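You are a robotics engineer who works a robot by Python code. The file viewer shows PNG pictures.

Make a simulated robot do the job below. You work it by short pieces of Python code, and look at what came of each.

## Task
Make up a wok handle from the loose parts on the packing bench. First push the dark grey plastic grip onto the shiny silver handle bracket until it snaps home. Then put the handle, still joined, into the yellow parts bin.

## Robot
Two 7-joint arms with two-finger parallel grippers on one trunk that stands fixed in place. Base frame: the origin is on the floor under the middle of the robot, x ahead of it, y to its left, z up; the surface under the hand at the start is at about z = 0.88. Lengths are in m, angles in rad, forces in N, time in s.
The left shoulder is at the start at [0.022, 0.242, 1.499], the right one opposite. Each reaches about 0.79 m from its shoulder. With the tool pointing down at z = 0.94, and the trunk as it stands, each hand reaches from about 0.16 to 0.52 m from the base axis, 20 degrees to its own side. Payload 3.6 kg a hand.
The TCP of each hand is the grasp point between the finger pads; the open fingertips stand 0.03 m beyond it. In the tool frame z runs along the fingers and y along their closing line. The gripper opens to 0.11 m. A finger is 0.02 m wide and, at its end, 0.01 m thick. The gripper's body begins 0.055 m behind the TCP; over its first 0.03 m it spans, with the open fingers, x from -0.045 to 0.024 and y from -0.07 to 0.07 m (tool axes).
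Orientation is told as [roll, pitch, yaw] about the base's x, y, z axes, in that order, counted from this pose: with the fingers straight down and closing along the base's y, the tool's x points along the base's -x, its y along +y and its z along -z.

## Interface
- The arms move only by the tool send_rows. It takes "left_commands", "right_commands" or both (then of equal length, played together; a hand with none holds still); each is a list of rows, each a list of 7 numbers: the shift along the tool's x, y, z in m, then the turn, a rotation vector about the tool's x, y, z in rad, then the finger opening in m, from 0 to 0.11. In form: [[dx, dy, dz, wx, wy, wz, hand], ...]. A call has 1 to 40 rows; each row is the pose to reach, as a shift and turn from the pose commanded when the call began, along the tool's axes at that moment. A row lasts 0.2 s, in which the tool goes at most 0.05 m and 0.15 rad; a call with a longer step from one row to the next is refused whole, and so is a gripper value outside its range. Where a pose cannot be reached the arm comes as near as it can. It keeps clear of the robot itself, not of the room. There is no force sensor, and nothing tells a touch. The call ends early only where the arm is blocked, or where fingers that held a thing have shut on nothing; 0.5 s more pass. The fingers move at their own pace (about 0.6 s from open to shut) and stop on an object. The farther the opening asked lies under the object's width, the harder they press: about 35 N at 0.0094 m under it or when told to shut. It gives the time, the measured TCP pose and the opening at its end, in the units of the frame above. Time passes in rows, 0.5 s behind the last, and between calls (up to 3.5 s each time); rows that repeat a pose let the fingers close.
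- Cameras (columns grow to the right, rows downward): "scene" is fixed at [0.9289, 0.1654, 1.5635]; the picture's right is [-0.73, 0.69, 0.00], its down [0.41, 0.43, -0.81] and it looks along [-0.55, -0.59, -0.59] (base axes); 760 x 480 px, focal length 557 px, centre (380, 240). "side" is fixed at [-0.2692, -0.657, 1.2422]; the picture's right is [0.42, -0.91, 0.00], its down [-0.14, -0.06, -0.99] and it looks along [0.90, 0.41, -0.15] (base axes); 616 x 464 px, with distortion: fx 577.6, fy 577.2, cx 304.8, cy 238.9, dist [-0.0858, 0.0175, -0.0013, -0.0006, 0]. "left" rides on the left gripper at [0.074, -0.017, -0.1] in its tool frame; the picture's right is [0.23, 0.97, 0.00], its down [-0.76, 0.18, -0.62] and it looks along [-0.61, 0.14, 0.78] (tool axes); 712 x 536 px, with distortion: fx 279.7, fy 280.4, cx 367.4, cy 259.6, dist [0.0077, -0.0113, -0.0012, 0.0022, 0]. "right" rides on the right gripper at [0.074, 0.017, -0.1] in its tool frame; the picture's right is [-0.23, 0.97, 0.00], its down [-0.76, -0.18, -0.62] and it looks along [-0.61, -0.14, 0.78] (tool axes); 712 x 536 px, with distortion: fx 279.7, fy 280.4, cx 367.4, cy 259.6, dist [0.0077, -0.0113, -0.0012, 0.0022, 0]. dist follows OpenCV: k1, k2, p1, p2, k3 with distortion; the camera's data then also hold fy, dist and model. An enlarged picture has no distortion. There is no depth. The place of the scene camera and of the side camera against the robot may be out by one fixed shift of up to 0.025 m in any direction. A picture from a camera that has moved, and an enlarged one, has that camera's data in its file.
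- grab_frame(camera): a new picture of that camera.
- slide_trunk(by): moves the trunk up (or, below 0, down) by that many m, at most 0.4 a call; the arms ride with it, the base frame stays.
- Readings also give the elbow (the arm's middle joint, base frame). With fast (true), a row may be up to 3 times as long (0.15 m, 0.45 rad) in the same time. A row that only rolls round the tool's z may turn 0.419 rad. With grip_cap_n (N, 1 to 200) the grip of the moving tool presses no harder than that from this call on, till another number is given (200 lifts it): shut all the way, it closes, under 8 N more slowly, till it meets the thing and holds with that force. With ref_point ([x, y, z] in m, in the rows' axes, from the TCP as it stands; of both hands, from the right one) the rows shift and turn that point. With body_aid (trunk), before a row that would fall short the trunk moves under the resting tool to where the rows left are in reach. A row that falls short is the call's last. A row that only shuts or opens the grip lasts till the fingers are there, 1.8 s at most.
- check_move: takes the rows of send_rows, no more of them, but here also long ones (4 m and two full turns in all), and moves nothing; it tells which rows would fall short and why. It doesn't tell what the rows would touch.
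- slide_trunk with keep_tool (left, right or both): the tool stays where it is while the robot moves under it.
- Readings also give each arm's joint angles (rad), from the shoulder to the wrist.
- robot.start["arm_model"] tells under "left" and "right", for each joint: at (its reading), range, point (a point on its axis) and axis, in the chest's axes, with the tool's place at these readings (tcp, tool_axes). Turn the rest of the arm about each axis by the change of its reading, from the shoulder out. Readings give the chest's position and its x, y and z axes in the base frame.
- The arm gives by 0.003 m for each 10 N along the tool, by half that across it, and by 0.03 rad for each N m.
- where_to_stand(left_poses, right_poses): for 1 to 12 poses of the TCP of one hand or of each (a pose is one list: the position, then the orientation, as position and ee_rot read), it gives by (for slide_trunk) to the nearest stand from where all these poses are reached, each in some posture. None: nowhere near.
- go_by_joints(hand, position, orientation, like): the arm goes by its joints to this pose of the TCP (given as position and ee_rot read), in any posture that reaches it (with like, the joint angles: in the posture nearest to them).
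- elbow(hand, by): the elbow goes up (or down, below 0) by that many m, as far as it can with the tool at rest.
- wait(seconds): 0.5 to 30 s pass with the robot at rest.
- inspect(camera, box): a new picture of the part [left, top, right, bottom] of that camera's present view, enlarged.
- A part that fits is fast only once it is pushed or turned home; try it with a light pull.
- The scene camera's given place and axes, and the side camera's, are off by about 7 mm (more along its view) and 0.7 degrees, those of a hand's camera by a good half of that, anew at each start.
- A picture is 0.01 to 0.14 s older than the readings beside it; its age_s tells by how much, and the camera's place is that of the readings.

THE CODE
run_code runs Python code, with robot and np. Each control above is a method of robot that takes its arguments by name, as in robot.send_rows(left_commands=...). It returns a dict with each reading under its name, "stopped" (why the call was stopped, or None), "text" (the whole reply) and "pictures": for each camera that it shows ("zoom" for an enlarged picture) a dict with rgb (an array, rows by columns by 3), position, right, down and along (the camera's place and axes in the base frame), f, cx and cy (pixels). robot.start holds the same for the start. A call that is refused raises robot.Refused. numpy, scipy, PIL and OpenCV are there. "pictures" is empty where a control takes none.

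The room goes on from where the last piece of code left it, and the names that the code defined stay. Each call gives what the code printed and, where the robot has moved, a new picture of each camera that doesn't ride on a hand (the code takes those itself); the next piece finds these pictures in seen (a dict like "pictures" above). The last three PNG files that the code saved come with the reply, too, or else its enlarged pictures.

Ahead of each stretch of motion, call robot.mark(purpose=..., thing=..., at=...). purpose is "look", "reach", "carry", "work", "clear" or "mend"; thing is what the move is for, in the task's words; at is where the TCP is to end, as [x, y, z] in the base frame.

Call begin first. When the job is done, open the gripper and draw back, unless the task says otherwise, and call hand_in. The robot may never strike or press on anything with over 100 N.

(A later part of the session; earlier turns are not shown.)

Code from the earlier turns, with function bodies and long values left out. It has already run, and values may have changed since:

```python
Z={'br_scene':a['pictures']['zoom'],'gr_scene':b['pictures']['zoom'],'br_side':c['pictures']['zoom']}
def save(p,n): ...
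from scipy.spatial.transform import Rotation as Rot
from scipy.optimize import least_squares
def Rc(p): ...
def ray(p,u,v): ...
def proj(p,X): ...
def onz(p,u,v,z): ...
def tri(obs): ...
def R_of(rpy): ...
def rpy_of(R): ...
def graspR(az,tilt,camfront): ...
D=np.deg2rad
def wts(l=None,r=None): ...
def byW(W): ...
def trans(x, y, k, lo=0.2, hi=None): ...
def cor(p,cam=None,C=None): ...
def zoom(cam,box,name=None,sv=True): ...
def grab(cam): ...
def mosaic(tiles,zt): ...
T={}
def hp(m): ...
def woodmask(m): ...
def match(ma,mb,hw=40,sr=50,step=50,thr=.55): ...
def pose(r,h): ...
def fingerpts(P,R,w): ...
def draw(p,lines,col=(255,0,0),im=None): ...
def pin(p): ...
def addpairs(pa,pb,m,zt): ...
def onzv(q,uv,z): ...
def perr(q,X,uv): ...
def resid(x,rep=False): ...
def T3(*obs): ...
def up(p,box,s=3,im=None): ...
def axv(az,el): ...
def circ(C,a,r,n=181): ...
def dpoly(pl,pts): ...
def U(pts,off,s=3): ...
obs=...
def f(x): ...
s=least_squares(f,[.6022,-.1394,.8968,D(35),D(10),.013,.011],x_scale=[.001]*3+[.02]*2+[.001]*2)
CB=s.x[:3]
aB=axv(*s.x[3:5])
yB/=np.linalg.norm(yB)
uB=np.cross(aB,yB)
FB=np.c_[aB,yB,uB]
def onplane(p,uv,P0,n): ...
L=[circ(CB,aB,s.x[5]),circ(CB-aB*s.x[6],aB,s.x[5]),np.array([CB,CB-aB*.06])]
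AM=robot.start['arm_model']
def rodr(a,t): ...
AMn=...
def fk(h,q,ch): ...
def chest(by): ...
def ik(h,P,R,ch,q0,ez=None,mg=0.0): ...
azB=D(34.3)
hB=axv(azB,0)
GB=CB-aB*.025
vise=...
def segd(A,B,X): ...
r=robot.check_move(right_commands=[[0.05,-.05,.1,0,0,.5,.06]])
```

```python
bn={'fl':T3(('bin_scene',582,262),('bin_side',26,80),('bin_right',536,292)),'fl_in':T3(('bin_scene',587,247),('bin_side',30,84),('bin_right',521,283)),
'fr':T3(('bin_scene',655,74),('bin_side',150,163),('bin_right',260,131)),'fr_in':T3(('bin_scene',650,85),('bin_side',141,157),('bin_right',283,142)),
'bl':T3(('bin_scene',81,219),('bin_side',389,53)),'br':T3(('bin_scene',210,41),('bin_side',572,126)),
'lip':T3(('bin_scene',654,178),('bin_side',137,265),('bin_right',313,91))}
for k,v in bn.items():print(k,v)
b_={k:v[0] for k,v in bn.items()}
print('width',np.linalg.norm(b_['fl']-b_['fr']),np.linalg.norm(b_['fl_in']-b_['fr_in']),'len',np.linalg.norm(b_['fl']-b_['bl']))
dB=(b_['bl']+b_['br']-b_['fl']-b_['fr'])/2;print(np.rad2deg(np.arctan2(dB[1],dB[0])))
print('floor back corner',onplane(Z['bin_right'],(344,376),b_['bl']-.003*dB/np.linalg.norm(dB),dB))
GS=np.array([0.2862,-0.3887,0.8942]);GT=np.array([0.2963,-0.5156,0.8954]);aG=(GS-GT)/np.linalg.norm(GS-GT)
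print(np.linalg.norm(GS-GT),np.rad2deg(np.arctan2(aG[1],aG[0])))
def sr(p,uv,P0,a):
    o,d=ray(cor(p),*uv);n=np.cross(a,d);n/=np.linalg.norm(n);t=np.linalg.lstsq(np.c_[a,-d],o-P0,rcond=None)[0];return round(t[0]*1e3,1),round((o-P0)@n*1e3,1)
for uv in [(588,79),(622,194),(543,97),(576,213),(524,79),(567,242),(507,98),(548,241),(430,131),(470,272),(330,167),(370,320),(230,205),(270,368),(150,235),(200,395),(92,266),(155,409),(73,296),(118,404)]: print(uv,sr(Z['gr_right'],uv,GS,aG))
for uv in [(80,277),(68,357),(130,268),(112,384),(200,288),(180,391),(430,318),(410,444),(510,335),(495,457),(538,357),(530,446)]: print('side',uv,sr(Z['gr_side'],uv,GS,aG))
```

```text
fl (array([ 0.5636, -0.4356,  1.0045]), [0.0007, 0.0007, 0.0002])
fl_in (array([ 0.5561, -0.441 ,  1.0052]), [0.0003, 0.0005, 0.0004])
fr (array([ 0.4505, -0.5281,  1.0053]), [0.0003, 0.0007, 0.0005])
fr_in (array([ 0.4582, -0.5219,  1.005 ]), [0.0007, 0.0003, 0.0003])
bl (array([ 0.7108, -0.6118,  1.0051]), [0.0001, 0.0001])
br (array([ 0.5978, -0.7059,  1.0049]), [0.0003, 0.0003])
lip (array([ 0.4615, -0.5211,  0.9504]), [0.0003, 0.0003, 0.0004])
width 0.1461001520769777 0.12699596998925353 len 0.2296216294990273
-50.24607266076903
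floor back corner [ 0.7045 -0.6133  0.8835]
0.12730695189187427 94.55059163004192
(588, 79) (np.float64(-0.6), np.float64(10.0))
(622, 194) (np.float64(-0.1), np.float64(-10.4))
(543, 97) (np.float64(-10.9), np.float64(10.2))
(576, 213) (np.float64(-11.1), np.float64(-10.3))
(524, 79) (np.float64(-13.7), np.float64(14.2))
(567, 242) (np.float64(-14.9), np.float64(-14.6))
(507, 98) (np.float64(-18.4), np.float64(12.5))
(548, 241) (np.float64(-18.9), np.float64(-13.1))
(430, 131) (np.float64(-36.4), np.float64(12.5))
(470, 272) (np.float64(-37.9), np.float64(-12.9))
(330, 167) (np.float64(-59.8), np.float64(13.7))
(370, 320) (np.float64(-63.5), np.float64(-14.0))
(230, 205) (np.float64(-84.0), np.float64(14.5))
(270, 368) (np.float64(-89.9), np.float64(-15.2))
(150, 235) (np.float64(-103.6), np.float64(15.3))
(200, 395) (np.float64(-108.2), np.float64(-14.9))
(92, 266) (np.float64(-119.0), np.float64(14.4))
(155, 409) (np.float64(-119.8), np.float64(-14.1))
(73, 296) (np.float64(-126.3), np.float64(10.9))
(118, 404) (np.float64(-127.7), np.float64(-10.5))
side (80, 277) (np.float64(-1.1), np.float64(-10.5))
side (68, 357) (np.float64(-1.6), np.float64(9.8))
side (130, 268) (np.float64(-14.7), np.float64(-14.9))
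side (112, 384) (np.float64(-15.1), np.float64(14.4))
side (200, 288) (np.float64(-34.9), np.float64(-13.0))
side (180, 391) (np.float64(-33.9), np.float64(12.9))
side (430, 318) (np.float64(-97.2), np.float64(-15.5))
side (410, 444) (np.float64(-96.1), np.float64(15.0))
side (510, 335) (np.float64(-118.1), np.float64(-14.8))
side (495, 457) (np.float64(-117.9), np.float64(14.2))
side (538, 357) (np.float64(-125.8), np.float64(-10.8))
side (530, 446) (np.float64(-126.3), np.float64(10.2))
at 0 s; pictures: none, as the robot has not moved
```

```python
from scipy.spatial.transform import Slerp
def step(h,q,P,R,ch,bias=0.0):
    rg=AMn[h]['rg'];q=q.copy()
    for it in range(40):
        p,r,pts,ax=fk(h,q,ch);e=np.r_[P-p,Rot.from_matrix(R@r.T).as_rotvec()]
        if np.abs(e).max()<1e-4 and it>0:break
        J=np.r_[np.cross(ax,p-pts).T,ax.T];free=np.ones(7)
        for k in range(3):
            Jf=J*free;Ji=Jf.T@np.linalg.inv(Jf@Jf.T+1e-5*np.eye(6));dq=Ji@e
            if it==0:dq+=free*((np.eye(7)-Ji@Jf)@(rg.mean(1)-q))*bias
            bad=((q+dq<rg[:,0])&(q<=rg[:,0]+1e-6))|((q+dq>rg[:,1])&(q>=rg[:,1]-1e-6))
            if not bad.any():break
            free[bad]=0
        q=np.clip(q+dq*min(1,.2/np.abs(dq).max()),rg[:,0],rg[:,1])
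    return q,np.abs(e).max(),pts
def sim(h,q,way,by0=0,bias=0,chf=chest):
    P0,Ra,_,_=fk(h,q,chf(by0));Ra=Rot.from_matrix(Ra).as_matrix()
    for nm,P,R,by in way:
        sl=Slerp([0,1],Rot.from_matrix([Ra,R]));me=0;mz=9
        for t in np.linspace(0,1,21)[1:]:
            q,e,pts=step(h,q,P0+(P-P0)*t,sl(t).as_matrix(),chf(by0+(by-by0)*t),bias);me=max(me,e);mz=min(mz,pts[3,2])
        print('  ',nm,q.round(2),'err',round(me,4),'elbow',pts[3].round(3),round(mz,3),'wrist',pts[5].round(3));P0,Ra,by0=P,R,by
    return q
azG=D(94.55);GG=GS-aG*.058;BC=np.array([.5807,-.570,.899])
def rollR(R,a,ang): return Rot.from_rotvec(a*ang).as_matrix()@R
for cf in(True,False):
  for bias in(0,.05):
    print('right cf',cf,bias)
    Rg=graspR(azG,D(-8),cf);Pg=GG-.02*Rg[:,2]
    aa=axv(D(150),0);Ra=rollR(graspR(D(150),D(-8),cf),aa,D(-60));J0=np.array([.47,-.14,1.02]);Pa=J0-aa*.047-.02*Ra[:,2]
    Rb=graspR(D(129.8),D(-8),cf);Pb=BC-.02*Rb[:,2];zz=np.array([0,0,1.])
    sim('right',AMn['right']['at'],[('over',np.r_[Pg[:2],1.235],Rg,0),('ride',np.r_[Pg[:2],1.0],Rg,-.235),('keep',np.r_[Pg[:2],1.0],Rg,-.42),('grasp',Pg,Rg,-.42),('asm',Pa,Ra,-.42),('overbin',Pb+.14*zz,Rb,-.42),('bin',Pb,Rb,-.42)],bias=bias)
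for bias in(0,.05):
    print('left',bias)
    Rg=rollR(graspR(azB,D(8),False),hB,D(-9));Pg=GB-.026*Rg[:,2]
    ac=-aa;yc=np.cross([0,0,1.],ac);Fa=rollR(np.c_[ac,yc,np.cross(ac,yc)],ac,D(-21));Ra=Fa@FB.T@Rg;Pa=J0-ac*.025-.026*Ra[:,2]
    P1=np.array([.45,-.09,1.28])
    sim('left',AMn['left']['at'],[('over',P1,Rg,0),('ride',P1-.235*zz,Rg,-.235),('keep',P1-.235*zz,Rg,-.42),('pre',Pg+.05*zz,Rg,-.42),('grasp',Pg,Rg,-.42),('asm',Pa,Ra,-.42)],bias=bias)
```

```text
right cf True 0
   over [ 0.68 -0.27  0.96  2.19  0.94  2.86  1.92] err 0.0001 elbow [ 0.226 -0.181  1.268] 1.268 wrist [ 0.289 -0.417  1.423]
   ride [ 0.77 -0.3   1.03  2.29  0.94  2.84  1.83] err 0.0 elbow [ 0.257 -0.174  1.034] 1.034 wrist [ 0.289 -0.417  1.188]
   keep [ 1.69 -0.22  1.    2.39  0.37  2.48  1.49] err 0.0 elbow [ 0.418 -0.197  1.053] 1.034 wrist [ 0.289 -0.417  1.188]
   grasp [ 1.4  -0.26  1.14  2.47  0.63  2.59  1.5 ] err 0.0 elbow [ 0.395 -0.188  0.962] 0.962 wrist [ 0.288 -0.417  1.103]
   asm [ 2.35 -0.4   1.98  2.22  0.56  2.86  0.81] err 0.1032 elbow [ 0.372 -0.144  1.217] 0.98 wrist [ 0.378 -0.411  1.106]
   overbin [1.8  0.36 0.63 0.84 1.06 2.86 1.81] err 0.0984 elbow [ 0.396 -0.366  1.094] 1.092 wrist [ 0.562 -0.547  1.247]
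   bin [1.37 0.37 0.56 1.06 1.6  2.66 2.09] err 0.0001 elbow [ 0.376 -0.369  0.975] 0.975 wrist [ 0.562 -0.548  1.107]
right cf True 0.05
   over [ 0.72 -0.3   1.    2.19  1.03  2.72  2.02] err 0.0 elbow [ 0.234 -0.173  1.278] 1.278 wrist [ 0.289 -0.417  1.423]
   ride [ 0.87 -0.35  1.12  2.29  1.1   2.57  1.99] err 0.0001 elbow [ 0.274 -0.16   1.056] 1.056 wrist [ 0.289 -0.417  1.188]
   keep [ 1.74 -0.25  1.04  2.39  0.44  2.37  1.59] err 0.0 elbow [ 0.417 -0.188  1.068] 1.057 wrist [ 0.289 -0.417  1.188]
   grasp [ 1.44 -0.27  1.17  2.47  0.69  2.5   1.56] err 0.0001 elbow [ 0.398 -0.183  0.972] 0.972 wrist [ 0.288 -0.417  1.103]
   asm [ 2.35 -0.4   1.98  2.22  0.56  2.86  0.81] err 0.1032 elbow [ 0.372 -0.144  1.217] 0.99 wrist [ 0.378 -0.411  1.106]
   overbin [1.81 0.34 0.67 0.84 1.06 2.8  1.85] err 0.0984 elbow [ 0.397 -0.363  1.097] 1.095 wrist [ 0.562 -0.548  1.247]
   bin [1.55 0.19 0.98 1.06 1.34 2.29 2.14] err 0.0 elbow [ 0.404 -0.324  1.013] 1.013 wrist [ 0.562 -0.548  1.107]
right cf False 0
   over [ 0.92 -0.4   1.2   2.19  1.21  2.3  -0.93] err 0.0 elbow [ 0.265 -0.146  1.326] 1.319 wrist [ 0.288 -0.417  1.423]
   ride [ 1.   -0.4   1.24  2.29  1.2   2.33 -1.05] err 0.0 elbow [ 0.295 -0.146  1.087] 1.087 wrist [ 0.288 -0.417  1.188]
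   keep [ 1.82 -0.29  1.11  2.39  0.53  2.21 -1.42] err 0.0 elbow [ 0.415 -0.176  1.091] 1.084 wrist [ 0.288 -0.417  1.188]
   grasp [ 1.55 -0.31  1.25  2.47  0.82  2.26 -1.42] err 0.0001 elbow [ 0.405 -0.171  1.005] 1.005 wrist [ 0.288 -0.417  1.103]
   asm [ 2.35 -0.4   1.98  2.22  0.56  2.86 -2.34] err 0.1031 elbow [ 0.372 -0.144  1.217] 1.014 wrist [ 0.378 -0.411  1.106]
   overbin [ 1.8   0.36  0.63  0.84  1.06  2.86 -1.33] err 0.0983 elbow [ 0.396 -0.366  1.094] 1.092 wrist [ 0.562 -0.548  1.247]
   bin [ 1.37  0.37  0.56  1.06  1.6   2.66 -1.05] err 0.0001 elbow [ 0.376 -0.369  0.975] 0.975 wrist [ 0.562 -0.548  1.107]
right cf False 0.05
   over [ 0.93 -0.4   1.21  2.19  1.22  2.28 -0.92] err 0.0001 elbow [ 0.267 -0.145  1.328] 1.321 wrist [ 0.288 -0.417  1.423]
   ride [ 1.02 -0.4   1.26  2.29  1.21  2.3  -1.04] err 0.0001 elbow [ 0.297 -0.145  1.09 ] 1.09 wrist [ 0.288 -0.417  1.188]
   keep [ 2.04 -0.38  1.29  2.39  0.65  1.87 -1.17] err 0.0 elbow [ 0.401 -0.153  1.151] 1.091 wrist [ 0.288 -0.417  1.188]
   grasp [ 1.95 -0.38  1.56  2.47  1.03  1.68 -1.12] err 0.0001 elbow [ 0.408 -0.154  1.115] 1.115 wrist [ 0.288 -0.417  1.103]
   asm [ 2.85 -0.4   2.57  2.3   1.28  1.79 -1.51] err 0.0129 elbow [ 0.282 -0.134  1.316] 1.173 wrist [ 0.396 -0.318  1.124]
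   overbin [ 2.33  0.19  1.89  0.84  0.39  1.79 -0.63] err 0.0 elbow [ 0.377 -0.327  1.216] 1.216 wrist [ 0.562 -0.548  1.247]
   bin [ 2.05  0.11  1.85  1.06  0.81  1.53 -0.69] err 0.0001 elbow [ 0.41  -0.303  1.139] 1.139 wrist [ 0.562 -0.548  1.107]
left 0
   over [ 1.65 -0.06 -1.77  1.34 -2.11  1.56 -1.56] err 0.0001 elbow [0.331 0.193 1.514] 1.514 wrist [ 0.412 -0.08   1.466]
   ride [ 1.74 -0.04 -1.75  1.48 -2.16  1.59 -1.46] err 0.0 elbow [0.364 0.201 1.28 ] 1.28 wrist [ 0.412 -0.08   1.231]
   keep [ 2.24 -0.02 -1.51  1.56 -1.98  1.92 -1.56] err 0.0 elbow [0.393 0.207 1.205] 1.205 wrist [ 0.412 -0.08   1.231]
   pre [ 2.04 -0.37 -1.67  0.74 -2.01  1.76 -1.97] err 0.0 elbow [0.383 0.101 1.135] 1.135 wrist [ 0.538 -0.142  1.151]
   grasp [ 1.94 -0.36 -1.7   0.78 -2.04  1.67 -1.89] err 0.0 elbow [0.39  0.106 1.107] 1.107 wrist [ 0.538 -0.142  1.101]
   asm [ 2.   -0.02 -1.38  1.22 -1.59  1.87 -2.94] err 0.0 elbow [0.415 0.208 1.137] 1.111 wrist [ 0.528 -0.05   1.205]
left 0.05
   over [ 1.89 -0.15 -2.09  1.34 -1.64  1.21 -1.46] err 0.0 elbow [0.316 0.169 1.578] 1.549 wrist [ 0.412 -0.08   1.466]
   ride [ 2.07 -0.17 -2.14  1.48 -1.58  1.12 -1.32] err 0.0 elbow [0.339 0.165 1.367] 1.367 wrist [ 0.412 -0.08   1.231]
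   keep [ 2.58 -0.06 -1.88  1.56 -1.41  1.47 -1.5 ] err 0.0 elbow [0.341 0.195 1.283] 1.283 wrist [ 0.412 -0.08   1.231]
   pre [ 2.17 -0.4  -1.96  0.74 -1.6   1.59 -1.93] err 0.0001 elbow [0.373 0.095 1.161] 1.161 wrist [ 0.538 -0.142  1.151]
   grasp [ 2.1  -0.4  -2.03  0.78 -1.57  1.47 -1.85] err 0.0 elbow [0.379 0.096 1.141] 1.141 wrist [ 0.538 -0.142  1.101]
   asm [ 2.15 -0.01 -1.62  1.22 -1.27  1.7  -2.96] err 0.0 elbow [0.405 0.211 1.177] 1.149 wrist [ 0.528 -0.05   1.205]
at 0 s; pictures: none, as the robot has not moved
```

```python
def swivel(h,pts):
    S_,E,W=pts[1],pts[3],pts[5];n=(W-S_)/np.linalg.norm(W-S_);u=zz-n*n[2];u/=np.linalg.norm(u);o=np.cross(n,u)*(1 if h=='right' else -1)
    return np.rad2deg(np.arctan2((E-S_)@o,(E-S_)@u))
rng=np.random.default_rng(0)
def manifold(h,P,R,ch,n=150):
    rg=AMn[h]['rg'];out=[]
    for i in range(n):
        q=rng.uniform(rg[:,0]*.9,rg[:,1]*.9);q[5]=abs(q[5])
        q,e,pts=step(h,q,P,R,ch)
        if e<1e-3 and q[5]>0: out.append((swivel(h,pts),q,pts[3]))
    out.sort(key=lambda o:o[0]);res=[];last=-999
    for o in out:
        if o[0]-last>20: res.append(o);last=o[0]
    return res
def show(nm,h,P,R,ch):
    print(nm)
    for s_,q,E in manifold(h,P,R,ch):
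        if s_>-30: print('   ',round(s_),q.round(2),E.round(2))
cf=True
Rg=graspR(azG,D(-5),cf);Pg=GG-.02*Rg[:,2]
Ra=rollR(graspR(D(150),D(-5),cf),aa,D(-60));Pa=J0-aa*.047-.02*Ra[:,2]
Rb=graspR(D(129.8),D(-8),cf);Pb=BC-.02*Rb[:,2]
show('over','right',np.r_[Pg[:2],1.2],Rg,chest(0));show('grasp','right',Pg,Rg,chest(-.2));show('asm -.2','right',Pa,Ra,chest(-.2));show('asm -.42','right',Pa,Ra,chest(-.42));show('bin','right',Pb,Rb,chest(-.42))
```

```text
over
    11 [-0.72  2.53 -0.34  2.12 -1.41  0.29 -1.07] [ 0.21 -0.43  1.67]
    45 [-0.53  2.05 -0.16  2.12 -1.91  0.91 -1.17] [ 0.12 -0.52  1.6 ]
    77 [ 0.57  1.58 -0.95  2.12 -2.31  1.53 -1.49] [ 0.05 -0.55  1.49]
    101 [-0.28  1.23  0.12  2.12 -2.68  2.   -1.83] [ 0.02 -0.54  1.39]
    129 [-0.13  0.82  0.26  2.12  2.86  2.66 -2.55] [ 0.02 -0.48  1.29]
grasp
    16 [-0.94  2.33 -0.18  2.04 -2.16  0.37 -0.48] [ 0.24 -0.47  1.39]
    39 [-0.89  2.    0.02  2.04 -2.16  0.75 -0.9 ] [ 0.17 -0.53  1.35]
    60 [-1.15  1.71  0.47  2.04 -2.31  1.1  -1.19] [ 0.11 -0.55  1.29]
    80 [-0.18  1.38 -0.31  2.04 -2.52  1.45 -1.47] [ 0.06 -0.55  1.23]
    102 [-0.31  1.06  0.04  2.04 -2.81  1.82 -1.82] [ 0.02 -0.52  1.15]
    135 [-0.2   0.61  0.28  2.04  2.86  2.33 -2.48] [ 0.01 -0.43  1.05]
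    155 [-0.08  0.33  0.44  2.04  2.38  2.61 -2.99] [ 0.03 -0.35  1.01]
asm -.2
    30 [-1.09  2.57  0.27  1.86  1.56  0.66  1.36] [ 0.3  -0.41  1.38]
    60 [ 1.78  0.92 -2.35  1.86  1.45  0.17  1.43] [ 0.25 -0.48  1.31]
    86 [ 1.16  1.06 -1.53  1.86 -1.65  0.28 -2.07] [ 0.2  -0.5   1.22]
    111 [ 0.6   0.92 -0.78  1.86 -1.93  0.7  -2.26] [ 0.17 -0.48  1.13]
    134 [ 0.36  0.65 -0.35  1.86 -2.18  1.09 -2.49] [ 0.14 -0.42  1.06]
    156 [ 0.29  0.36 -0.07  1.86 -2.46  1.45 -2.75] [ 0.14 -0.35  1.02]
asm -.42
    33 [-0.05  2.57  0.05  2.27  1.24  0.46  2.08] [ 0.22 -0.41  1.32]
    53 [-0.12  2.26  0.27  2.27  0.38  0.14  2.99] [ 0.21 -0.48  1.26]
    75 [-0.42  1.97  0.72  2.27 -1.39  0.39 -1.76] [ 0.21 -0.52  1.17]
    96 [ 1.76  1.28 -1.32  2.27 -1.73  0.79 -1.76] [ 0.22 -0.53  1.08]
    118 [ 1.06  1.06 -0.48  2.27 -2.    1.22 -1.9 ] [ 0.25 -0.51  0.98]
    142 [ 0.89  0.72 -0.14  2.27 -2.3   1.7  -2.14] [ 0.27 -0.44  0.9 ]
    162 [ 0.87  0.41  0.04  2.27 -2.67  2.16 -2.47] [ 0.3  -0.37  0.86]
bin
    -26 [2.35 0.3  2.45 1.06 0.18 1.16 2.85] [ 0.37 -0.35  1.21]
    12 [-0.64  2.55 -0.17  1.06 -0.62  1.12 -3.  ] [ 0.33 -0.42  1.22]
    32 [-0.64  2.38  0.13  1.06 -1.05  1.23 -2.85] [ 0.3  -0.45  1.2 ]
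    54 [-0.73  2.2   0.54  1.06 -1.5   1.43 -2.78] [ 0.29 -0.48  1.17]
    75 [-0.96  2.08  1.06  1.06 -1.93  1.66 -2.81] [ 0.28 -0.5   1.13]
    96 [ 1.82  1.1  -1.45  1.06 -2.35  1.92 -2.93] [ 0.28 -0.51  1.08]
    141 [ 1.3   0.86 -0.32  1.06  2.86  2.49  2.79] [ 0.31 -0.47  1.  ]
    168 [1.27 0.62 0.12 1.06 2.13 2.76 2.32] [ 0.34 -0.43  0.97]
at 0 s; pictures: none, as the robot has not moved
```

```python
from scipy.spatial import cKDTree
def boxpts(x,y,z,d=.006):
    g=[np.linspace(a,b,max(2,int((b-a)/d)+1)) for a,b in(x,y,z)];G=np.array(np.meshgrid(*g)).reshape(3,-1).T
    return G[np.any([np.isclose(G[:,i],v) for i,ab in enumerate((x,y,z)) for v in ab],0)]
def handpts(h,w):
    s=1 if h=='right' else -1
    L=[boxpts((-.026,.026),(-.061,.061),(-.108,-.055)),boxpts((-.045,-.02),(-.021,.021),(-.105,-.056)),boxpts((.062,.105),(s*.019-.02,s*.019+.02),(-.135,-.09)),boxpts((.03,.08),(s*.015-.012,s*.015+.012),(-.15,-.125))]
    for k in(-1,1):
        L+= [boxpts((-.01,.01),tuple(sorted((k*w/2,k*(w/2+.01)))),(0,.03),.003),boxpts((-.012,.012),tuple(sorted((k*w/2,k*(w/2+.015)))),(-.07,0),.004)]
    t=np.linspace(0,2*np.pi,40)
    for z in np.arange(-.11,-.23,-.008):L.append(np.c_[.043*np.cos(t),.043*np.sin(t),np.full(40,z)])
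    return np.vstack(L)
def hgap(Pl,Rl,wl,Pr,Rr,wr):
    return cKDTree(handpts('left',wl)@Rl.T+Pl).query(handpts('right',wr)@Rr.T+Pr)[0].min()
def caps(pts):
    t=np.linspace(0,1,15)[:,None];return np.vstack([pts[1]+(pts[3]-pts[1])*t,pts[3]+(pts[5]-pts[3])*t]),np.r_[np.full(15,.06),np.linspace(.06,.045,15)]
def agap(ql,qr,ch):
    Pl,Rl,pl,_=fk('left',ql,ch);Pr,Rr,pr,_=fk('right',qr,ch);A,ra=caps(pl);B,rb=caps(pr)
    g=(np.linalg.norm(A[:,None]-B[None],axis=2)-ra[:,None]-rb[None]).min()
    g2=(cKDTree(handpts('left',.02)@Rl.T+Pl).query(B)[0]-rb).min();g3=(cKDTree(handpts('right',.03)@Rr.T+Pr).query(A)[0]-ra).min()
    return np.round([g,g2,g3],3)
import io,contextlib
RgR=graspR(azG,D(-6),True);PgR=GG-.02*RgR[:,2]
RgL=rollR(graspR(azB,D(8),False),hB,D(-9));PgL=GB-.026*RgL[:,2]
Rb=graspR(D(129.8),D(-6),True);Pb=BC-.02*Rb[:,2]
for az,fl,fr,J0 in[(165,65,20,np.array([.50,-.2,1.0])),(180,65,20,np.array([.50,-.2,1.0])),(165,55,30,np.array([.52,-.18,1.0]))]:
  for bias in(0,.05):
    print(az,fl,fr,bias)
    aa=axv(D(az),0);RaR=rollR(graspR(D(az),D(-6),True),aa,D(-fr));PaR=J0-aa*.047-.02*RaR[:,2]
    ac=-aa;yc=np.cross([0,0,1.],ac);Fa=rollR(np.c_[ac,yc,np.cross(ac,yc)],ac,D(-fl+9));RaL=Fa@FB.T@RgL;PaL=J0-ac*.025-.026*RaL[:,2]
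    Pw=np.array([.47,-.36,1.06])
    qr=sim('right',AMn['right']['at'],[('over',np.r_[PgR[:2],1.21],RgR,0),('ride',np.r_[PgR[:2],.99],RgR,-.22),('grasp',PgR,RgR,-.22),('wait',Pw,RaR,-.22),('keep',Pw,RaR,-.42),('asm',PaR,RaR,-.42)],bias=bias)
    with contextlib.redirect_stdout(io.StringIO()):
        ql=sim('left',AMn['left']['at'],[('over',P1,RgL,0),('ride',P1-.22*zz,RgL,-.22),('keep',P1-.22*zz,RgL,-.42),('grasp',PgL,RgL,-.42)],bias=bias)
    ql=sim('left',ql,[('L asm',PaL,RaL,-.42)],by0=-.42,bias=bias)
    print('   gaps',hgap(PaL,RaL,.017,PaR,RaR,.027),agap(ql,qr,chest(-.42)))
```

```text
165 65 20 0
   over [ 0.61 -0.26  0.97  2.14  1.04  2.86  1.99] err 0.0001 elbow [ 0.211 -0.186  1.255] 1.255 wrist [ 0.289 -0.425  1.399]
   ride [ 0.69 -0.28  1.04  2.23  1.03  2.84  1.9 ] err 0.0 elbow [ 0.237 -0.179  1.035] 1.035 wrist [ 0.289 -0.425  1.179]
   grasp [ 0.24 -0.1   0.77  2.11  1.6   2.83  2.46] err 0.0 elbow [ 0.119 -0.231  0.973] 0.973 wrist [ 0.289 -0.425  1.104]
   wait [ 1.32 -0.39  1.29  1.78  0.99  2.7   1.05] err 0.0001 elbow [ 0.335 -0.15   1.187] 0.977 wrist [ 0.434 -0.417  1.238]
   keep [ 2.12 -0.4   1.39  1.86  0.15  2.86  0.69] err 0.007 elbow [ 0.393 -0.146  1.171] 1.171 wrist [ 0.435 -0.424  1.238]
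   asm [ 1.87 -0.4   1.22  1.35  0.69  2.86  1.33] err 0.0787 elbow [ 0.406 -0.145  1.101] 1.101 wrist [ 0.586 -0.347  1.203]
   L asm [ 1.54  0.02 -1.1   1.29 -1.51  1.35 -2.73] err 0.0 elbow [0.413 0.223 1.005] 1.005 wrist [ 0.555 -0.014  1.091]
   gaps 0.011381517491298402 [0.093 0.002 0.189]
165 65 20 0.05
   over [ 0.66 -0.28  1.01  2.14  1.12  2.72  2.07] err 0.0 elbow [ 0.22  -0.178  1.264] 1.264 wrist [ 0.289 -0.425  1.399]
   ride [ 0.82 -0.34  1.15  2.23  1.2   2.54  2.07] err 0.0001 elbow [ 0.262 -0.162  1.061] 1.061 wrist [ 0.289 -0.425  1.179]
   grasp [ 0.73 -0.4   1.27  2.11  1.62  2.17  2.42] err 0.0001 elbow [ 0.237 -0.146  1.045] 1.042 wrist [ 0.289 -0.425  1.104]
   wait [ 1.36 -0.4   1.34  1.78  1.03  2.61  1.11] err 0.0001 elbow [ 0.338 -0.147  1.198] 1.049 wrist [ 0.434 -0.417  1.238]
   keep [ 2.12 -0.4   1.39  1.86  0.15  2.86  0.69] err 0.007 elbow [ 0.393 -0.146  1.171] 1.171 wrist [ 0.435 -0.424  1.238]
   asm [ 1.87 -0.4   1.22  1.35  0.69  2.86  1.33] err 0.0787 elbow [ 0.406 -0.145  1.101] 1.101 wrist [ 0.586 -0.347  1.203]
   L asm [ 1.71  0.08 -1.35  1.29 -1.16  1.15 -2.79] err 0.0 elbow [0.421 0.239 1.048] 1.048 wrist [ 0.555 -0.014  1.091]
   gaps 0.011381517491298402 [0.093 0.002 0.189]
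180 65 20 0
   over [ 0.61 -0.26  0.97  2.14  1.04  2.86  1.99] err 0.0001 elbow [ 0.211 -0.186  1.255] 1.255 wrist [ 0.289 -0.425  1.399]
   ride [ 0.69 -0.28  1.04  2.23  1.03  2.84  1.9 ] err 0.0 elbow [ 0.237 -0.179  1.035] 1.035 wrist [ 0.289 -0.425  1.179]
   grasp [ 0.24 -0.1   0.77  2.11  1.6   2.83  2.46] err 0.0 elbow [ 0.119 -0.231  0.973] 0.973 wrist [ 0.289 -0.425  1.104]
   wait [ 1.41 -0.37  1.38  1.69  0.9   2.65  0.82] err 0.0001 elbow [ 0.344 -0.157  1.209] 0.977 wrist [ 0.45  -0.425  1.238]
   keep [ 2.2  -0.4   1.5   1.8   0.16  2.74  0.59] err 0.0 elbow [ 0.386 -0.146  1.19 ] 1.19 wrist [ 0.45  -0.425  1.238]
   asm [ 1.95 -0.4   1.34  1.26  0.59  2.86  1.12] err 0.0763 elbow [ 0.404 -0.146  1.122] 1.122 wrist [ 0.603 -0.337  1.208]
   L asm [ 1.51  0.11 -1.13  1.56 -1.72  1.06 -2.23] err 0.0 elbow [0.41  0.249 0.993] 0.993 wrist [ 0.505 -0.006  1.091]
   gaps 0.01138151749129842 [ 0.07  -0.009  0.197]
180 65 20 0.05
   over [ 0.66 -0.28  1.01  2.14  1.12  2.72  2.07] err 0.0 elbow [ 0.22  -0.178  1.264] 1.264 wrist [ 0.289 -0.425  1.399]
   ride [ 0.82 -0.34  1.15  2.23  1.2   2.54  2.07] err 0.0001 elbow [ 0.262 -0.162  1.061] 1.061 wrist [ 0.289 -0.425  1.179]
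   grasp [ 0.73 -0.4   1.27  2.11  1.62  2.17  2.42] err 0.0001 elbow [ 0.237 -0.146  1.045] 1.042 wrist [ 0.289 -0.425  1.104]
   wait [ 1.49 -0.38  1.48  1.69  0.96  2.48  0.93] err 0.0001 elbow [ 0.347 -0.154  1.23 ] 1.05 wrist [ 0.45  -0.425  1.238]
   keep [ 2.33 -0.4   1.66  1.8   0.33  2.44  0.87] err 0.0 elbow [ 0.371 -0.147  1.221] 1.221 wrist [ 0.45  -0.425  1.238]
   asm [ 2.76 -0.4   2.57  1.7   0.62  1.53  1.94] err 0.0108 elbow [ 0.304 -0.134  1.299] 1.249 wrist [ 0.53  -0.283  1.198]
   L asm [ 1.75  0.18 -1.44  1.56 -1.3   0.75 -2.25] err 0.0 elbow [0.42  0.269 1.059] 1.059 wrist [ 0.505 -0.006  1.091]
   gaps 0.01138151749129842 [0.174 0.113 0.128]
165 55 30 0
   over [ 0.61 -0.26  0.97  2.14  1.04  2.86  1.99] err 0.0001 elbow [ 0.211 -0.186  1.255] 1.255 wrist [ 0.289 -0.425  1.399]
   ride [ 0.69 -0.28  1.04  2.23  1.03  2.84  1.9 ] err 0.0 elbow [ 0.237 -0.179  1.035] 1.035 wrist [ 0.289 -0.425  1.179]
   grasp [ 0.24 -0.1   0.77  2.11  1.6   2.83  2.46] err 0.0 elbow [ 0.119 -0.231  0.973] 0.973 wrist [ 0.289 -0.425  1.104]
   wait [ 1.46 -0.33  1.5   1.74  0.93  2.72  0.95] err 0.0 elbow [ 0.349 -0.167  1.22 ] 0.977 wrist [ 0.426 -0.446  1.224]
   keep [ 2.3  -0.35  1.63  1.87  0.28  2.67  0.88] err 0.0 elbow [ 0.378 -0.161  1.216] 1.216 wrist [ 0.426 -0.446  1.224]
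   asm [ 2.75 -0.4   2.57  1.77  0.84  1.5   2.07] err 0.0026 elbow [ 0.304 -0.134  1.298] 1.207 wrist [ 0.518 -0.29   1.181]
   L asm [ 1.68  0.02 -1.17  1.2  -1.55  1.48 -2.76] err 0.0 elbow [0.42  0.222 1.044] 1.044 wrist [ 0.57  -0.012  1.123]
   gaps 0.011381517491298395 [0.18  0.112 0.119]
165 55 30 0.05
   over [ 0.66 -0.28  1.01  2.14  1.12  2.72  2.07] err 0.0 elbow [ 0.22  -0.178  1.264] 1.264 wrist [ 0.289 -0.425  1.399]
   ride [ 0.82 -0.34  1.15  2.23  1.2   2.54  2.07] err 0.0001 elbow [ 0.262 -0.162  1.061] 1.061 wrist [ 0.289 -0.425  1.179]
   grasp [ 0.73 -0.4   1.27  2.11  1.62  2.17  2.42] err 0.0001 elbow [ 0.237 -0.146  1.045] 1.042 wrist [ 0.289 -0.425  1.104]
   wait [ 1.57 -0.33  1.64  1.74  1.02  2.47  1.1 ] err 0.0001 elbow [ 0.353 -0.167  1.251] 1.051 wrist [ 0.426 -0.446  1.224]
   keep [ 2.37 -0.35  1.7   1.87  0.37  2.51  1.02] err 0.0 elbow [ 0.37  -0.162  1.233] 1.233 wrist [ 0.426 -0.446  1.224]
   asm [ 2.75 -0.4   2.57  1.77  0.84  1.5   2.07] err 0.0026 elbow [ 0.304 -0.134  1.298] 1.224 wrist [ 0.518 -0.29   1.181]
   L asm [ 1.84  0.07 -1.44  1.2  -1.19  1.3  -2.8 ] err 0.0 elbow [0.422 0.234 1.086] 1.086 wrist [ 0.57  -0.012  1.123]
   gaps 0.011381517491298395 [0.18  0.112 0.119]
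at 0 s; pictures: none, as the robot has not moved
```

```python
def show(nm,h,P,R,ch,n=200):
    rg=AMn[h]['rg'];out=[]
    for i in range(n):
        q=AMn[h]['at']+rng.normal(0,.7,7);q=np.clip(q,rg[:,0],rg[:,1]);q[5]=abs(q[5])
        q,e,pts=step(h,q,P,R,ch)
        if e<1e-3 and q[5]>0: out.append((swivel(h,pts),q,pts[3]))
    out.sort(key=lambda o:o[0]);last=-999;print(nm)
    for s_,q,E in out:
        if s_-last>14 and s_<10: print('   ',round(s_),q.round(2),E.round(2));last=s_
GG=GS-aG*.062
RgR=graspR(azG,D(-4),True);PgR=GG-.02*RgR[:,2]
show('grasp R','right',PgR,RgR,chest(-.42))
for az,fl,fr,J0 in[(180,62,30,np.array([.48,-.28,1.02])),(175,65,27,np.array([.49,-.30,1.02]))]:
    aa=axv(D(az),0);RaR=rollR(graspR(D(az),D(-4),True),aa,D(-fr));PaR=J0-aa*.051-.02*RaR[:,2]
    ac=-aa;yc=np.cross([0,0,1.],ac);Fa=rollR(np.c_[ac,yc,np.cross(ac,yc)],ac,D(-fl+9));RaL=Fa@FB.T@RgL;PaL=J0-ac*.025-.026*RaL[:,2]
    show('asm R','right',PaR,RaR,chest(-.42));show('asm L','left',PaL,RaL,chest(-.42));print('gap',hgap(PaL,RaL,.017,PaR,RaR,.027),hgap(PaL,RaL,.04,PaR,RaR,.027))
Rb=graspR(D(129.8),D(-4),True);Pb=BC+.014*axv(D(-50.2),0)-.02*Rb[:,2]
show('bin','right',Pb,Rb,chest(-.42))
```

```text
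grasp R
    -121 [ 1.38 -0.18  1.14  2.42  0.37  2.86  1.23] [ 0.4  -0.21  0.96]
    -105 [ 1.63 -0.27  1.31  2.42  0.78  2.25  1.71] [ 0.41 -0.19  1.03]
    -89 [ 1.88 -0.31  1.51  2.42  0.93  1.85  1.93] [ 0.41 -0.17  1.1 ]
    -75 [ 2.12 -0.3   1.68  2.42  0.99  1.53  2.09] [ 0.4  -0.18  1.16]
asm R
    -61 [ 2.43 -0.4   2.    1.66  0.5   2.29  1.26] [ 0.36 -0.14  1.24]
    -47 [ 2.59 -0.31  2.23  1.66  0.52  2.01  1.48] [ 0.34 -0.17  1.28]
asm L
gap 0.023994607153369107 0.023994607153369107
asm R
    -70 [ 2.31 -0.4   1.82  1.62  0.51  2.4   1.22] [ 0.38 -0.15  1.21]
    -55 [ 2.5  -0.33  2.08  1.62  0.55  2.08  1.48] [ 0.35 -0.16  1.26]
    -41 [ 2.64 -0.23  2.29  1.62  0.52  1.84  1.67] [ 0.33 -0.19  1.29]
asm L
gap 0.023994607153369086 0.023994607153369086
bin
    -165 [1.46 0.48 0.44 0.8  1.81 2.56 2.26] [ 0.37 -0.4   1.01]
    -151 [1.52 0.4  0.65 0.8  1.62 2.47 2.23] [ 0.38 -0.38  1.02]
    -137 [1.59 0.33 0.86 0.8  1.45 2.35 2.23] [ 0.39 -0.36  1.03]
    -121 [1.67 0.27 1.08 0.8  1.29 2.2  2.27] [ 0.4  -0.35  1.05]
    -107 [1.76 0.24 1.29 0.8  1.14 2.05 2.32] [ 0.41 -0.34  1.07]
    -93 [1.86 0.22 1.5  0.8  0.99 1.91 2.38] [ 0.41 -0.34  1.09]
    -28 [2.25 0.38 2.45 0.8  0.1  1.4  2.81] [ 0.38 -0.38  1.17]
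at 0 s; pictures: none, as the robot has not moved
```

```python
ST=robot.start
def rep(r):
    global ST
    ST=r
    for k,v in r.items():
        if k not in('text','pictures'): print(k,v)
def curchest(r=None):
    r=r or ST; M_=np.array(r['chest axes']).T;U_,_,Vt=np.linalg.svd(M_);return np.array(r['chest position']),U_@Vt
def path(h,way,n,ease=True):
    # way: list of (P,R,w,share of time); rounded corners
    P0,Ra=pose(ST,h);w0=WCMD[h]
    ts=np.r_[0,np.cumsum([w[3] for w in way])];ts=ts/ts[-1]
    Ps=np.array([P0]+[w[0] for w in way]);ws=np.array([w0]+[w[2] for w in way]);sl=Slerp(ts,Rot.from_matrix([Ra]+[w[1] for w in way]))
    u=np.arange(1,n+1)/n
    if ease:u=u-.6*np.sin(2*np.pi*u)/(2*np.pi)
    u=np.clip(u,0,1)
    from scipy.interpolate import PchipInterpolator as PI
    Pi=PI(ts,Ps)(u);wi=np.interp(u,ts,ws);Ri=sl(u).as_matrix()
    return [[float(x) for x in np.r_[Ra.T@(p-P0),Rot.from_matrix(Ra.T@r).as_rotvec(),w]] for p,r,w in zip(Pi,Ri,wi)]
def mx(rows):
    a=np.vstack([np.zeros(7),rows]);R=Rot.from_rotvec(a[:,3:6]);return np.linalg.norm(np.diff(a[:,:3],axis=0),axis=1).max().round(4),(R[:-1].inv()*R[1:]).magnitude().max().round(3)
WCMD={'left':.11,'right':.11}
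def kwf(l,r):
    kw={}
    if l:kw['left_commands']=l
    if r:kw['right_commands']=r
    return kw
def chk(l=None,r=None):
    t=robot.check_move(**kwf(l,r))['text'];print([mx(x) for x in(l,r) if x],t);return t.startswith('every row is in reach')
def go(l=None,r=None,**k):
    res=robot.send_rows(**kwf(l,r),**k)
    if l:WCMD['left']=l[-1][6]
    if r:WCMD['right']=r[-1][6]
    rep(res);return res
def mark(p,t,at): robot.mark(purpose=p,thing=t,at=[round(float(x),4) for x in at])
l=path('left',[(np.array([.48,-.075,1.29]),RgL,.034,1)],17);r=path('right',[(np.r_[PgR[:2],1.22],RgR,.055,1)],17)
if chk(l,r):
    mark('reach','dark grey plastic grip',PgR);go(l,r)
```

```text
[(np.float64(0.0129), np.float64(0.06)), (np.float64(0.0098), np.float64(0.14))] every row is in reach
stopped None
clock 3.9
left_position [0.4792, -0.0733, 1.2916]
left_ee_rot [-0.159, -0.136, 0.617]
left_grip_width 0.0339
left_joint angles [1.667, -0.04, -1.772, 1.264, -2.063, 1.55, -1.667]
left_elbow [0.3347, 0.2002, 1.5212]
right_position [0.2913, -0.4498, 1.2184]
right_ee_rot [0.001, -0.073, -1.489]
right_grip_width 0.0559
right_joint angles [0.785, -0.297, 1.114, 2.128, 1.107, 2.623, 2.054]
right_elbow [0.2446, -0.1762, 1.2899]
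left joints allow a turn about the tool's z of [1.396, -5.061]
right joints allow a turn about the tool's z of [1.047, -5.411]
trunk travel left (down, up) [-0.612, 0.151]
chest position [0.0028, -0.0004, 1.4981]
chest axes [[1.0, 0.0, -0.0061], [0.0, 1.0, 0.0003], [0.0061, -0.0003, 1.0]]
at 4 s; pictures: scene, side
```

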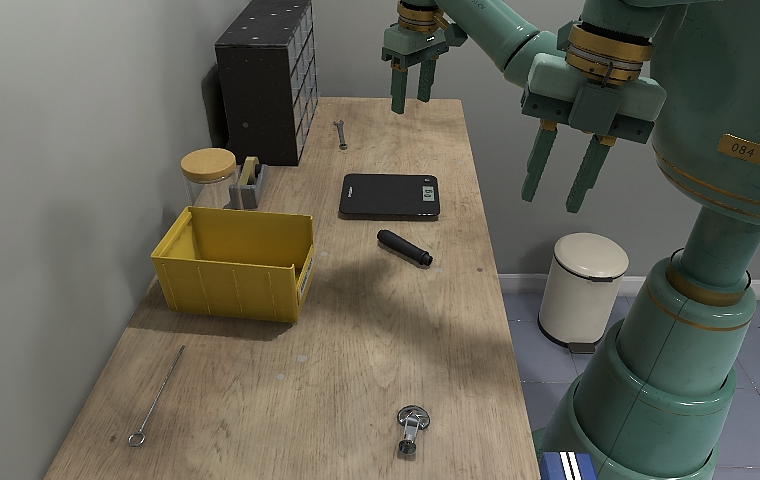

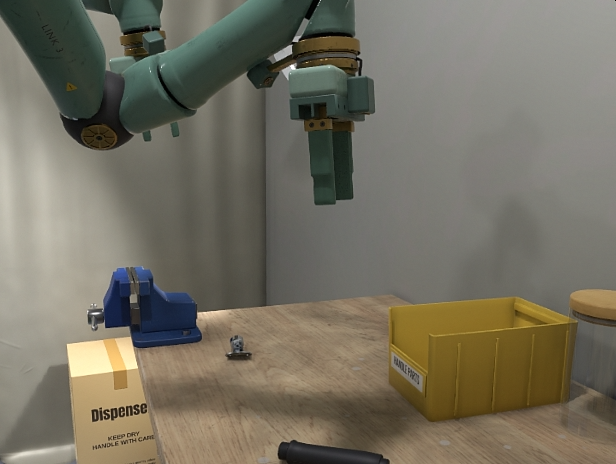

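```python
ZT=.8806
MS=mosaic(T['scene'],ZT)
def checkcam(h,boxes,sr=24):
    tl=[zoom(h,b) for b in boxes];m=mosaic(tl,ZT);mt=match(MS,m,hw=30,sr=sr,step=30,thr=.5)
    if len(mt)<5: print(h,'few',len(mt));return tl,m,mt
    q=cor(pin(tl[0]));uv=proj(q,np.c_[mt[:,2:4],np.full(len(mt),ZT)])
    def f(x):
        q2=dict(q);q2['position']=q['position']+x[:3];R2=Rot.from_rotvec(x[3:]).as_matrix()@Rc(q);q2['right'],q2['down'],q2['along']=R2.T
        return np.r_[(onzv(q2,uv,ZT)[:,:2]-mt[:,:2]).ravel()/.0002,x[:3]/.002,x[3:]/.004]
    s=least_squares(f,np.zeros(6),loss='soft_l1',x_scale=.001);P,_=pose(ST,h)
    print(h,len(mt),'shift mm',np.median(mt[:,:2]-mt[:,2:4],0)*1e3,'cam err',s.x*1e3,'tcp err',(s.x[:3]+np.cross(s.x[3:],P-q['position']))*1e3,'res',np.median(np.abs(s.fun))*.2)
    return tl,m,mt
c1=checkcam('right',[[200,0,500,226]]);c2=checkcam('left',[[200,0,500,226]])
rep(robot.slide_trunk(by=-0.2))
```

```text
right 153 shift mm [-1.4794  0.4676] cam err [-0.5573  0.9355 -1.0637 -1.5826  1.584  -0.9317] tcp err [-0.7744  0.8043 -0.9181] res 0.04237991568992183
left 105 shift mm [ 0.0272 -0.2869] cam err [ 0.5477  0.6609  0.878  -1.4964  1.5228 -0.3727] tcp err [0.4274 0.498  0.6954] res 0.03544841495344009
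stopped None
clock 6.9
left_position [0.4803, -0.0737, 1.0906]
left_ee_rot [-0.16, -0.136, 0.617]
left_grip_width 0.0339
left_joint angles [1.855, -0.047, -1.922, 1.374, -1.871, 1.395, -1.525]
left_elbow [0.3482, 0.2002, 1.3559]
right_position [0.2913, -0.4479, 1.0207]
right_ee_rot [0.001, -0.073, -1.489]
right_grip_width 0.0559
right_joint angles [0.78, -0.274, 1.091, 2.203, 0.955, 2.838, 1.831]
right_elbow [0.2563, -0.1832, 1.0754]
trunk travel left (down, up) [-0.412, 0.351]
chest position [0.0251, -0.0001, 1.2984]
chest axes [[0.9978, 0.0, -0.0663], [0.0, 1.0, 0.0002], [0.0663, -0.0002, 0.9978]]
at 7 s; pictures: scene, side, 321_zoom.png, 322_zoom.png
```

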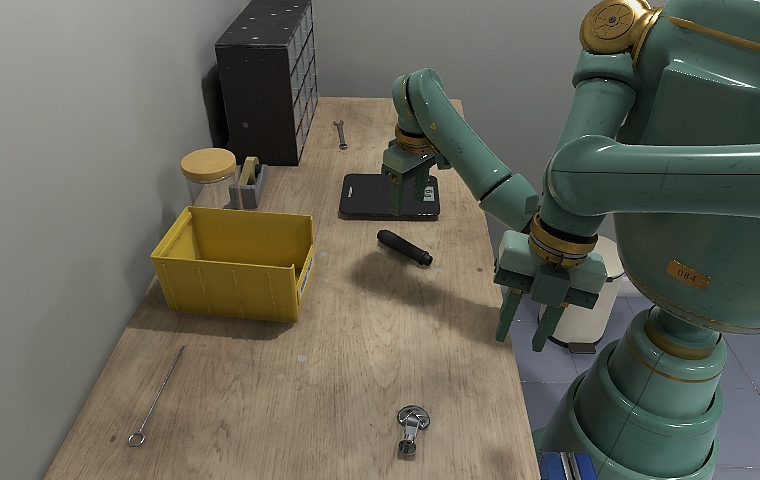

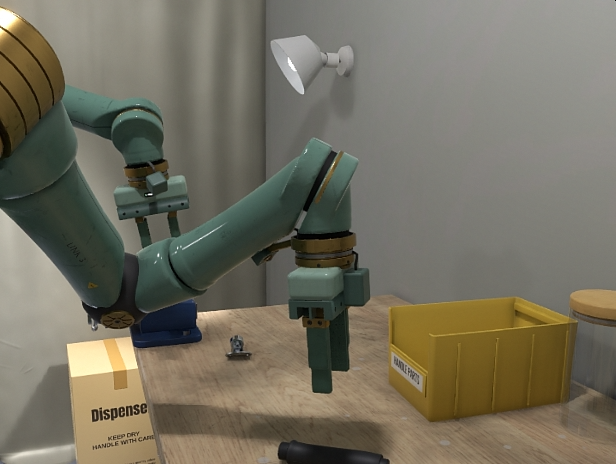

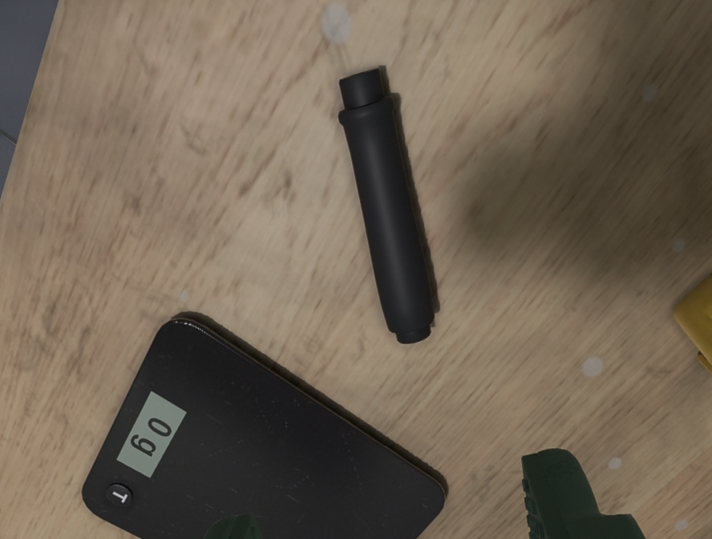

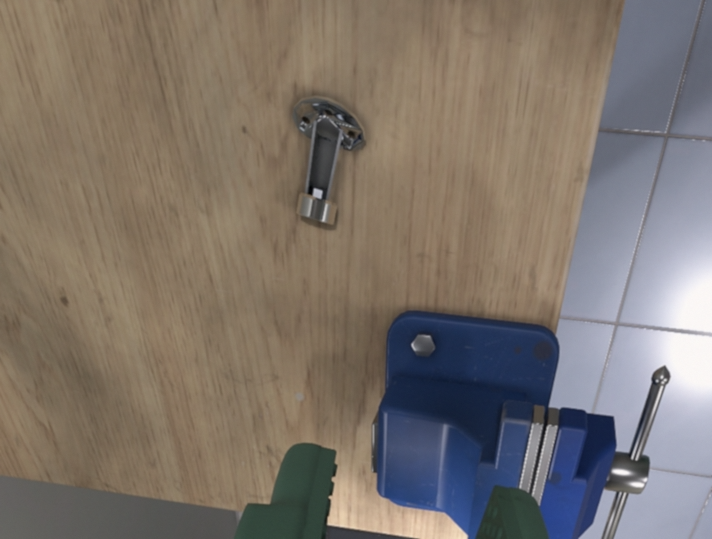

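```python
mark('reach','shiny silver handle bracket',PgL)
rep(robot.slide_trunk(by=-0.235,keep_tool='both'))
```

```text
stopped None
clock 11.0
left_position [0.4801, -0.0746, 1.0903]
left_ee_rot [-0.16, -0.137, 0.619]
left_grip_width 0.0339
left_joint angles [2.513, 0.005, -1.662, 1.415, -1.67, 1.829, -1.717]
left_elbow [0.3708, 0.2149, 1.2488]
right_position [0.2926, -0.4498, 1.0185]
right_ee_rot [0.001, -0.073, -1.489]
right_grip_width 0.0559
right_joint angles [1.897, -0.176, 1.004, 2.302, 0.237, 2.447, 1.478]
right_elbow [0.4313, -0.211, 1.0874]
trunk travel left (down, up) [-0.177, 0.586]
chest position [0.1007, -0.0005, 1.066]
chest axes [[0.9609, 0.0, -0.2769], [0.0, 1.0, 0.0002], [0.2769, -0.0002, 0.9609]]
at 11 s; pictures: scene, side
```

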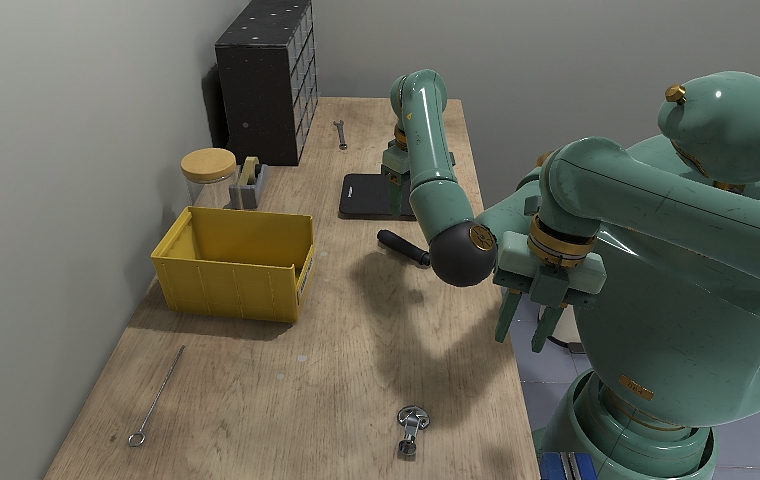

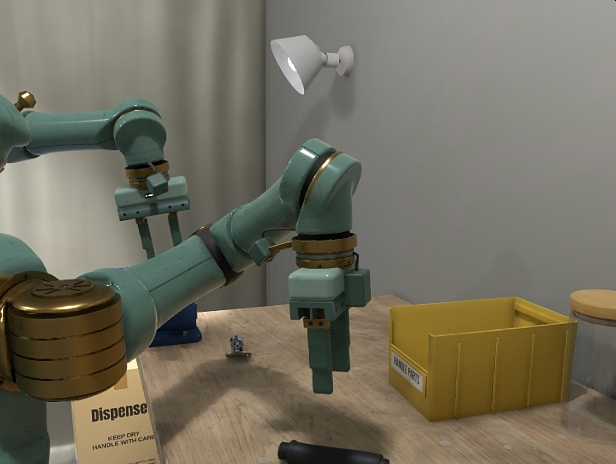

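```python
ch=curchest()
def qof(h): return np.array(ST[h+'_joint angles'])
for h in('left','right'): print(fk(h,qof(h),ch)[0]-pose(ST,h)[0])
def selfmotion(h,q,P,R,ch,sgn=1,n=60,every=5):
    for i in range(n):
        p,r,pts,ax=fk(h,q,ch);J=np.r_[np.cross(ax,p-pts).T,ax.T];nv=np.linalg.svd(J)[2][-1]
        if (fk(h,q+nv*1e-3,ch)[2][3,2]-pts[3,2])*sgn<0:nv=-nv
        q2=q+nv*.05
        if (q2<AMn[h]['rg'][:,0]).any() or (q2>AMn[h]['rg'][:,1]).any(): print('  limit',q.round(2),pts[3].round(3));break
        q,e,pts=step(h,q2,P,R,ch)
        if i%every==0:print('  ',round(swivel(h,pts)),q.round(2),pts[3].round(3))
    return q
selfmotion('right',qof('right'),*pose(ST,'right'),ch)
def onerow(h,P,R,w):
    P0,Ra=pose(ST,h);return [float(x) for x in np.r_[Ra.T@(P-P0),Rot.from_matrix(Ra.T@R).as_rotvec(),w]]
for t,roll in[(3,3),(3,5),(3,7),(8,5),(8,7),(8,9),(12,9)]:
    R=rollR(graspR(azB,D(t),False),hB,D(-roll));P=GB-.026*R[:,2]
    q,e,er,pts=ik('left',P,R,ch,qof('left'),ez=1.10)
    print(t,roll,q.round(2),round(e,4),pts[3].round(3),robot.check_move(left_commands=[onerow('left',P+.04*zz,R,.034),onerow('left',P,R,.034)])['text'])
```

```text
[-0.      0.0005  0.0004]
[-0.0003  0.0007  0.002 ]
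   -104 [ 1.9  -0.18  1.02  2.3   0.26  2.42  1.51] [ 0.43  -0.21   1.092]
   -98 [ 1.98 -0.23  1.08  2.3   0.35  2.26  1.65] [ 0.425 -0.197  1.114]
   -92 [ 2.07 -0.27  1.15  2.3   0.41  2.11  1.79] [ 0.417 -0.185  1.139]
   -85 [ 2.17 -0.31  1.24  2.3   0.46  1.96  1.92] [ 0.406 -0.174  1.167]
   -78 [ 2.29 -0.34  1.34  2.3   0.48  1.81  2.05] [ 0.392 -0.165  1.195]
   -70 [ 2.41 -0.36  1.44  2.3   0.5   1.67  2.18] [ 0.374 -0.159  1.224]
   -62 [ 2.53 -0.37  1.55  2.3   0.49  1.53  2.31] [ 0.353 -0.157  1.252]
   -55 [ 2.66 -0.37  1.66  2.3   0.46  1.41  2.44] [ 0.329 -0.158  1.278]
   -47 [ 2.79 -0.35  1.77  2.3   0.42  1.29  2.57] [ 0.304 -0.162  1.302]
   -39 [ 2.91 -0.32  1.87  2.3   0.35  1.19  2.72] [ 0.276 -0.171  1.323]
  limit [ 2.96 -0.3   1.91  2.3   0.32  1.15  2.78] [ 0.265 -0.175  1.33 ]
3 3 [ 1.95 -0.4  -1.57  0.65 -2.15  1.89 -2.1 ] 0.0063 [0.394 0.093 1.088] left hand would fall short: row 1, 2 (row 1: the arm would meet the other arm; short by 0.11 m and 0.087 rad; the last pose is in reach with the trunk moved by -0.1 m; with body_aid the robot looks for a place from which the rows are in reach)
3 5 [ 1.95 -0.4  -1.57  0.65 -2.13  1.86 -2.08] 0.0009 [0.394 0.093 1.088] left hand would fall short: row 1, 2 (row 1: the arm would meet the other arm; short by 0.108 m and 0.07 rad; another posture of the arm reaches the last pose; with body_aid the robot looks for a place from which the rows are in reach)
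3 7 [ 2.01 -0.36 -1.7   0.73 -1.94  1.74 -1.98] 0.0 [0.398 0.103 1.101] left hand would fall short: row 1, 2 (row 1: the arm would meet the other arm; short by 0.106 m and 0.052 rad; another posture of the arm reaches the last pose; with body_aid the robot looks for a place from which the rows are in reach)
8 5 [ 1.95 -0.4  -1.57  0.71 -2.23  1.87 -2.02] 0.0012 [0.394 0.093 1.088] left hand would fall short: row 1, 2 (row 1: the arm would meet the other arm; short by 0.112 m and 0.035 rad; another posture of the arm reaches the last pose; with body_aid the robot looks for a place from which the rows are in reach)
8 7 [ 2.01 -0.37 -1.69  0.78 -2.05  1.75 -1.92] 0.0 [0.397 0.102 1.101] left hand would fall short: row 1, 2 (row 1: the arm would meet the other arm; short by 0.111 m and 0.017 rad; another posture of the arm reaches the last pose; with body_aid the robot looks for a place from which the rows are in reach)
8 9 [ 2.   -0.33 -1.67  0.86 -2.06  1.72 -1.86] 0.0 [0.403 0.113 1.101] left hand would fall short: row 1, 2 (row 1: the arm would meet the other arm; short by 0.109 m and 0.0 rad; another posture of the arm reaches the last pose; with body_aid the robot looks for a place from which the rows are in reach)
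12 9 [ 2.   -0.34 -1.67  0.89 -2.14  1.74 -1.82] 0.0 [0.401 0.11  1.101] left hand would fall short: row 1, 2 (row 1: the arm would meet the other arm; short by 0.112 m and 0.035 rad; another posture of the arm reaches the last pose; with body_aid the robot looks for a place from which the rows are in reach)
at 11 s; pictures: scene, side
```

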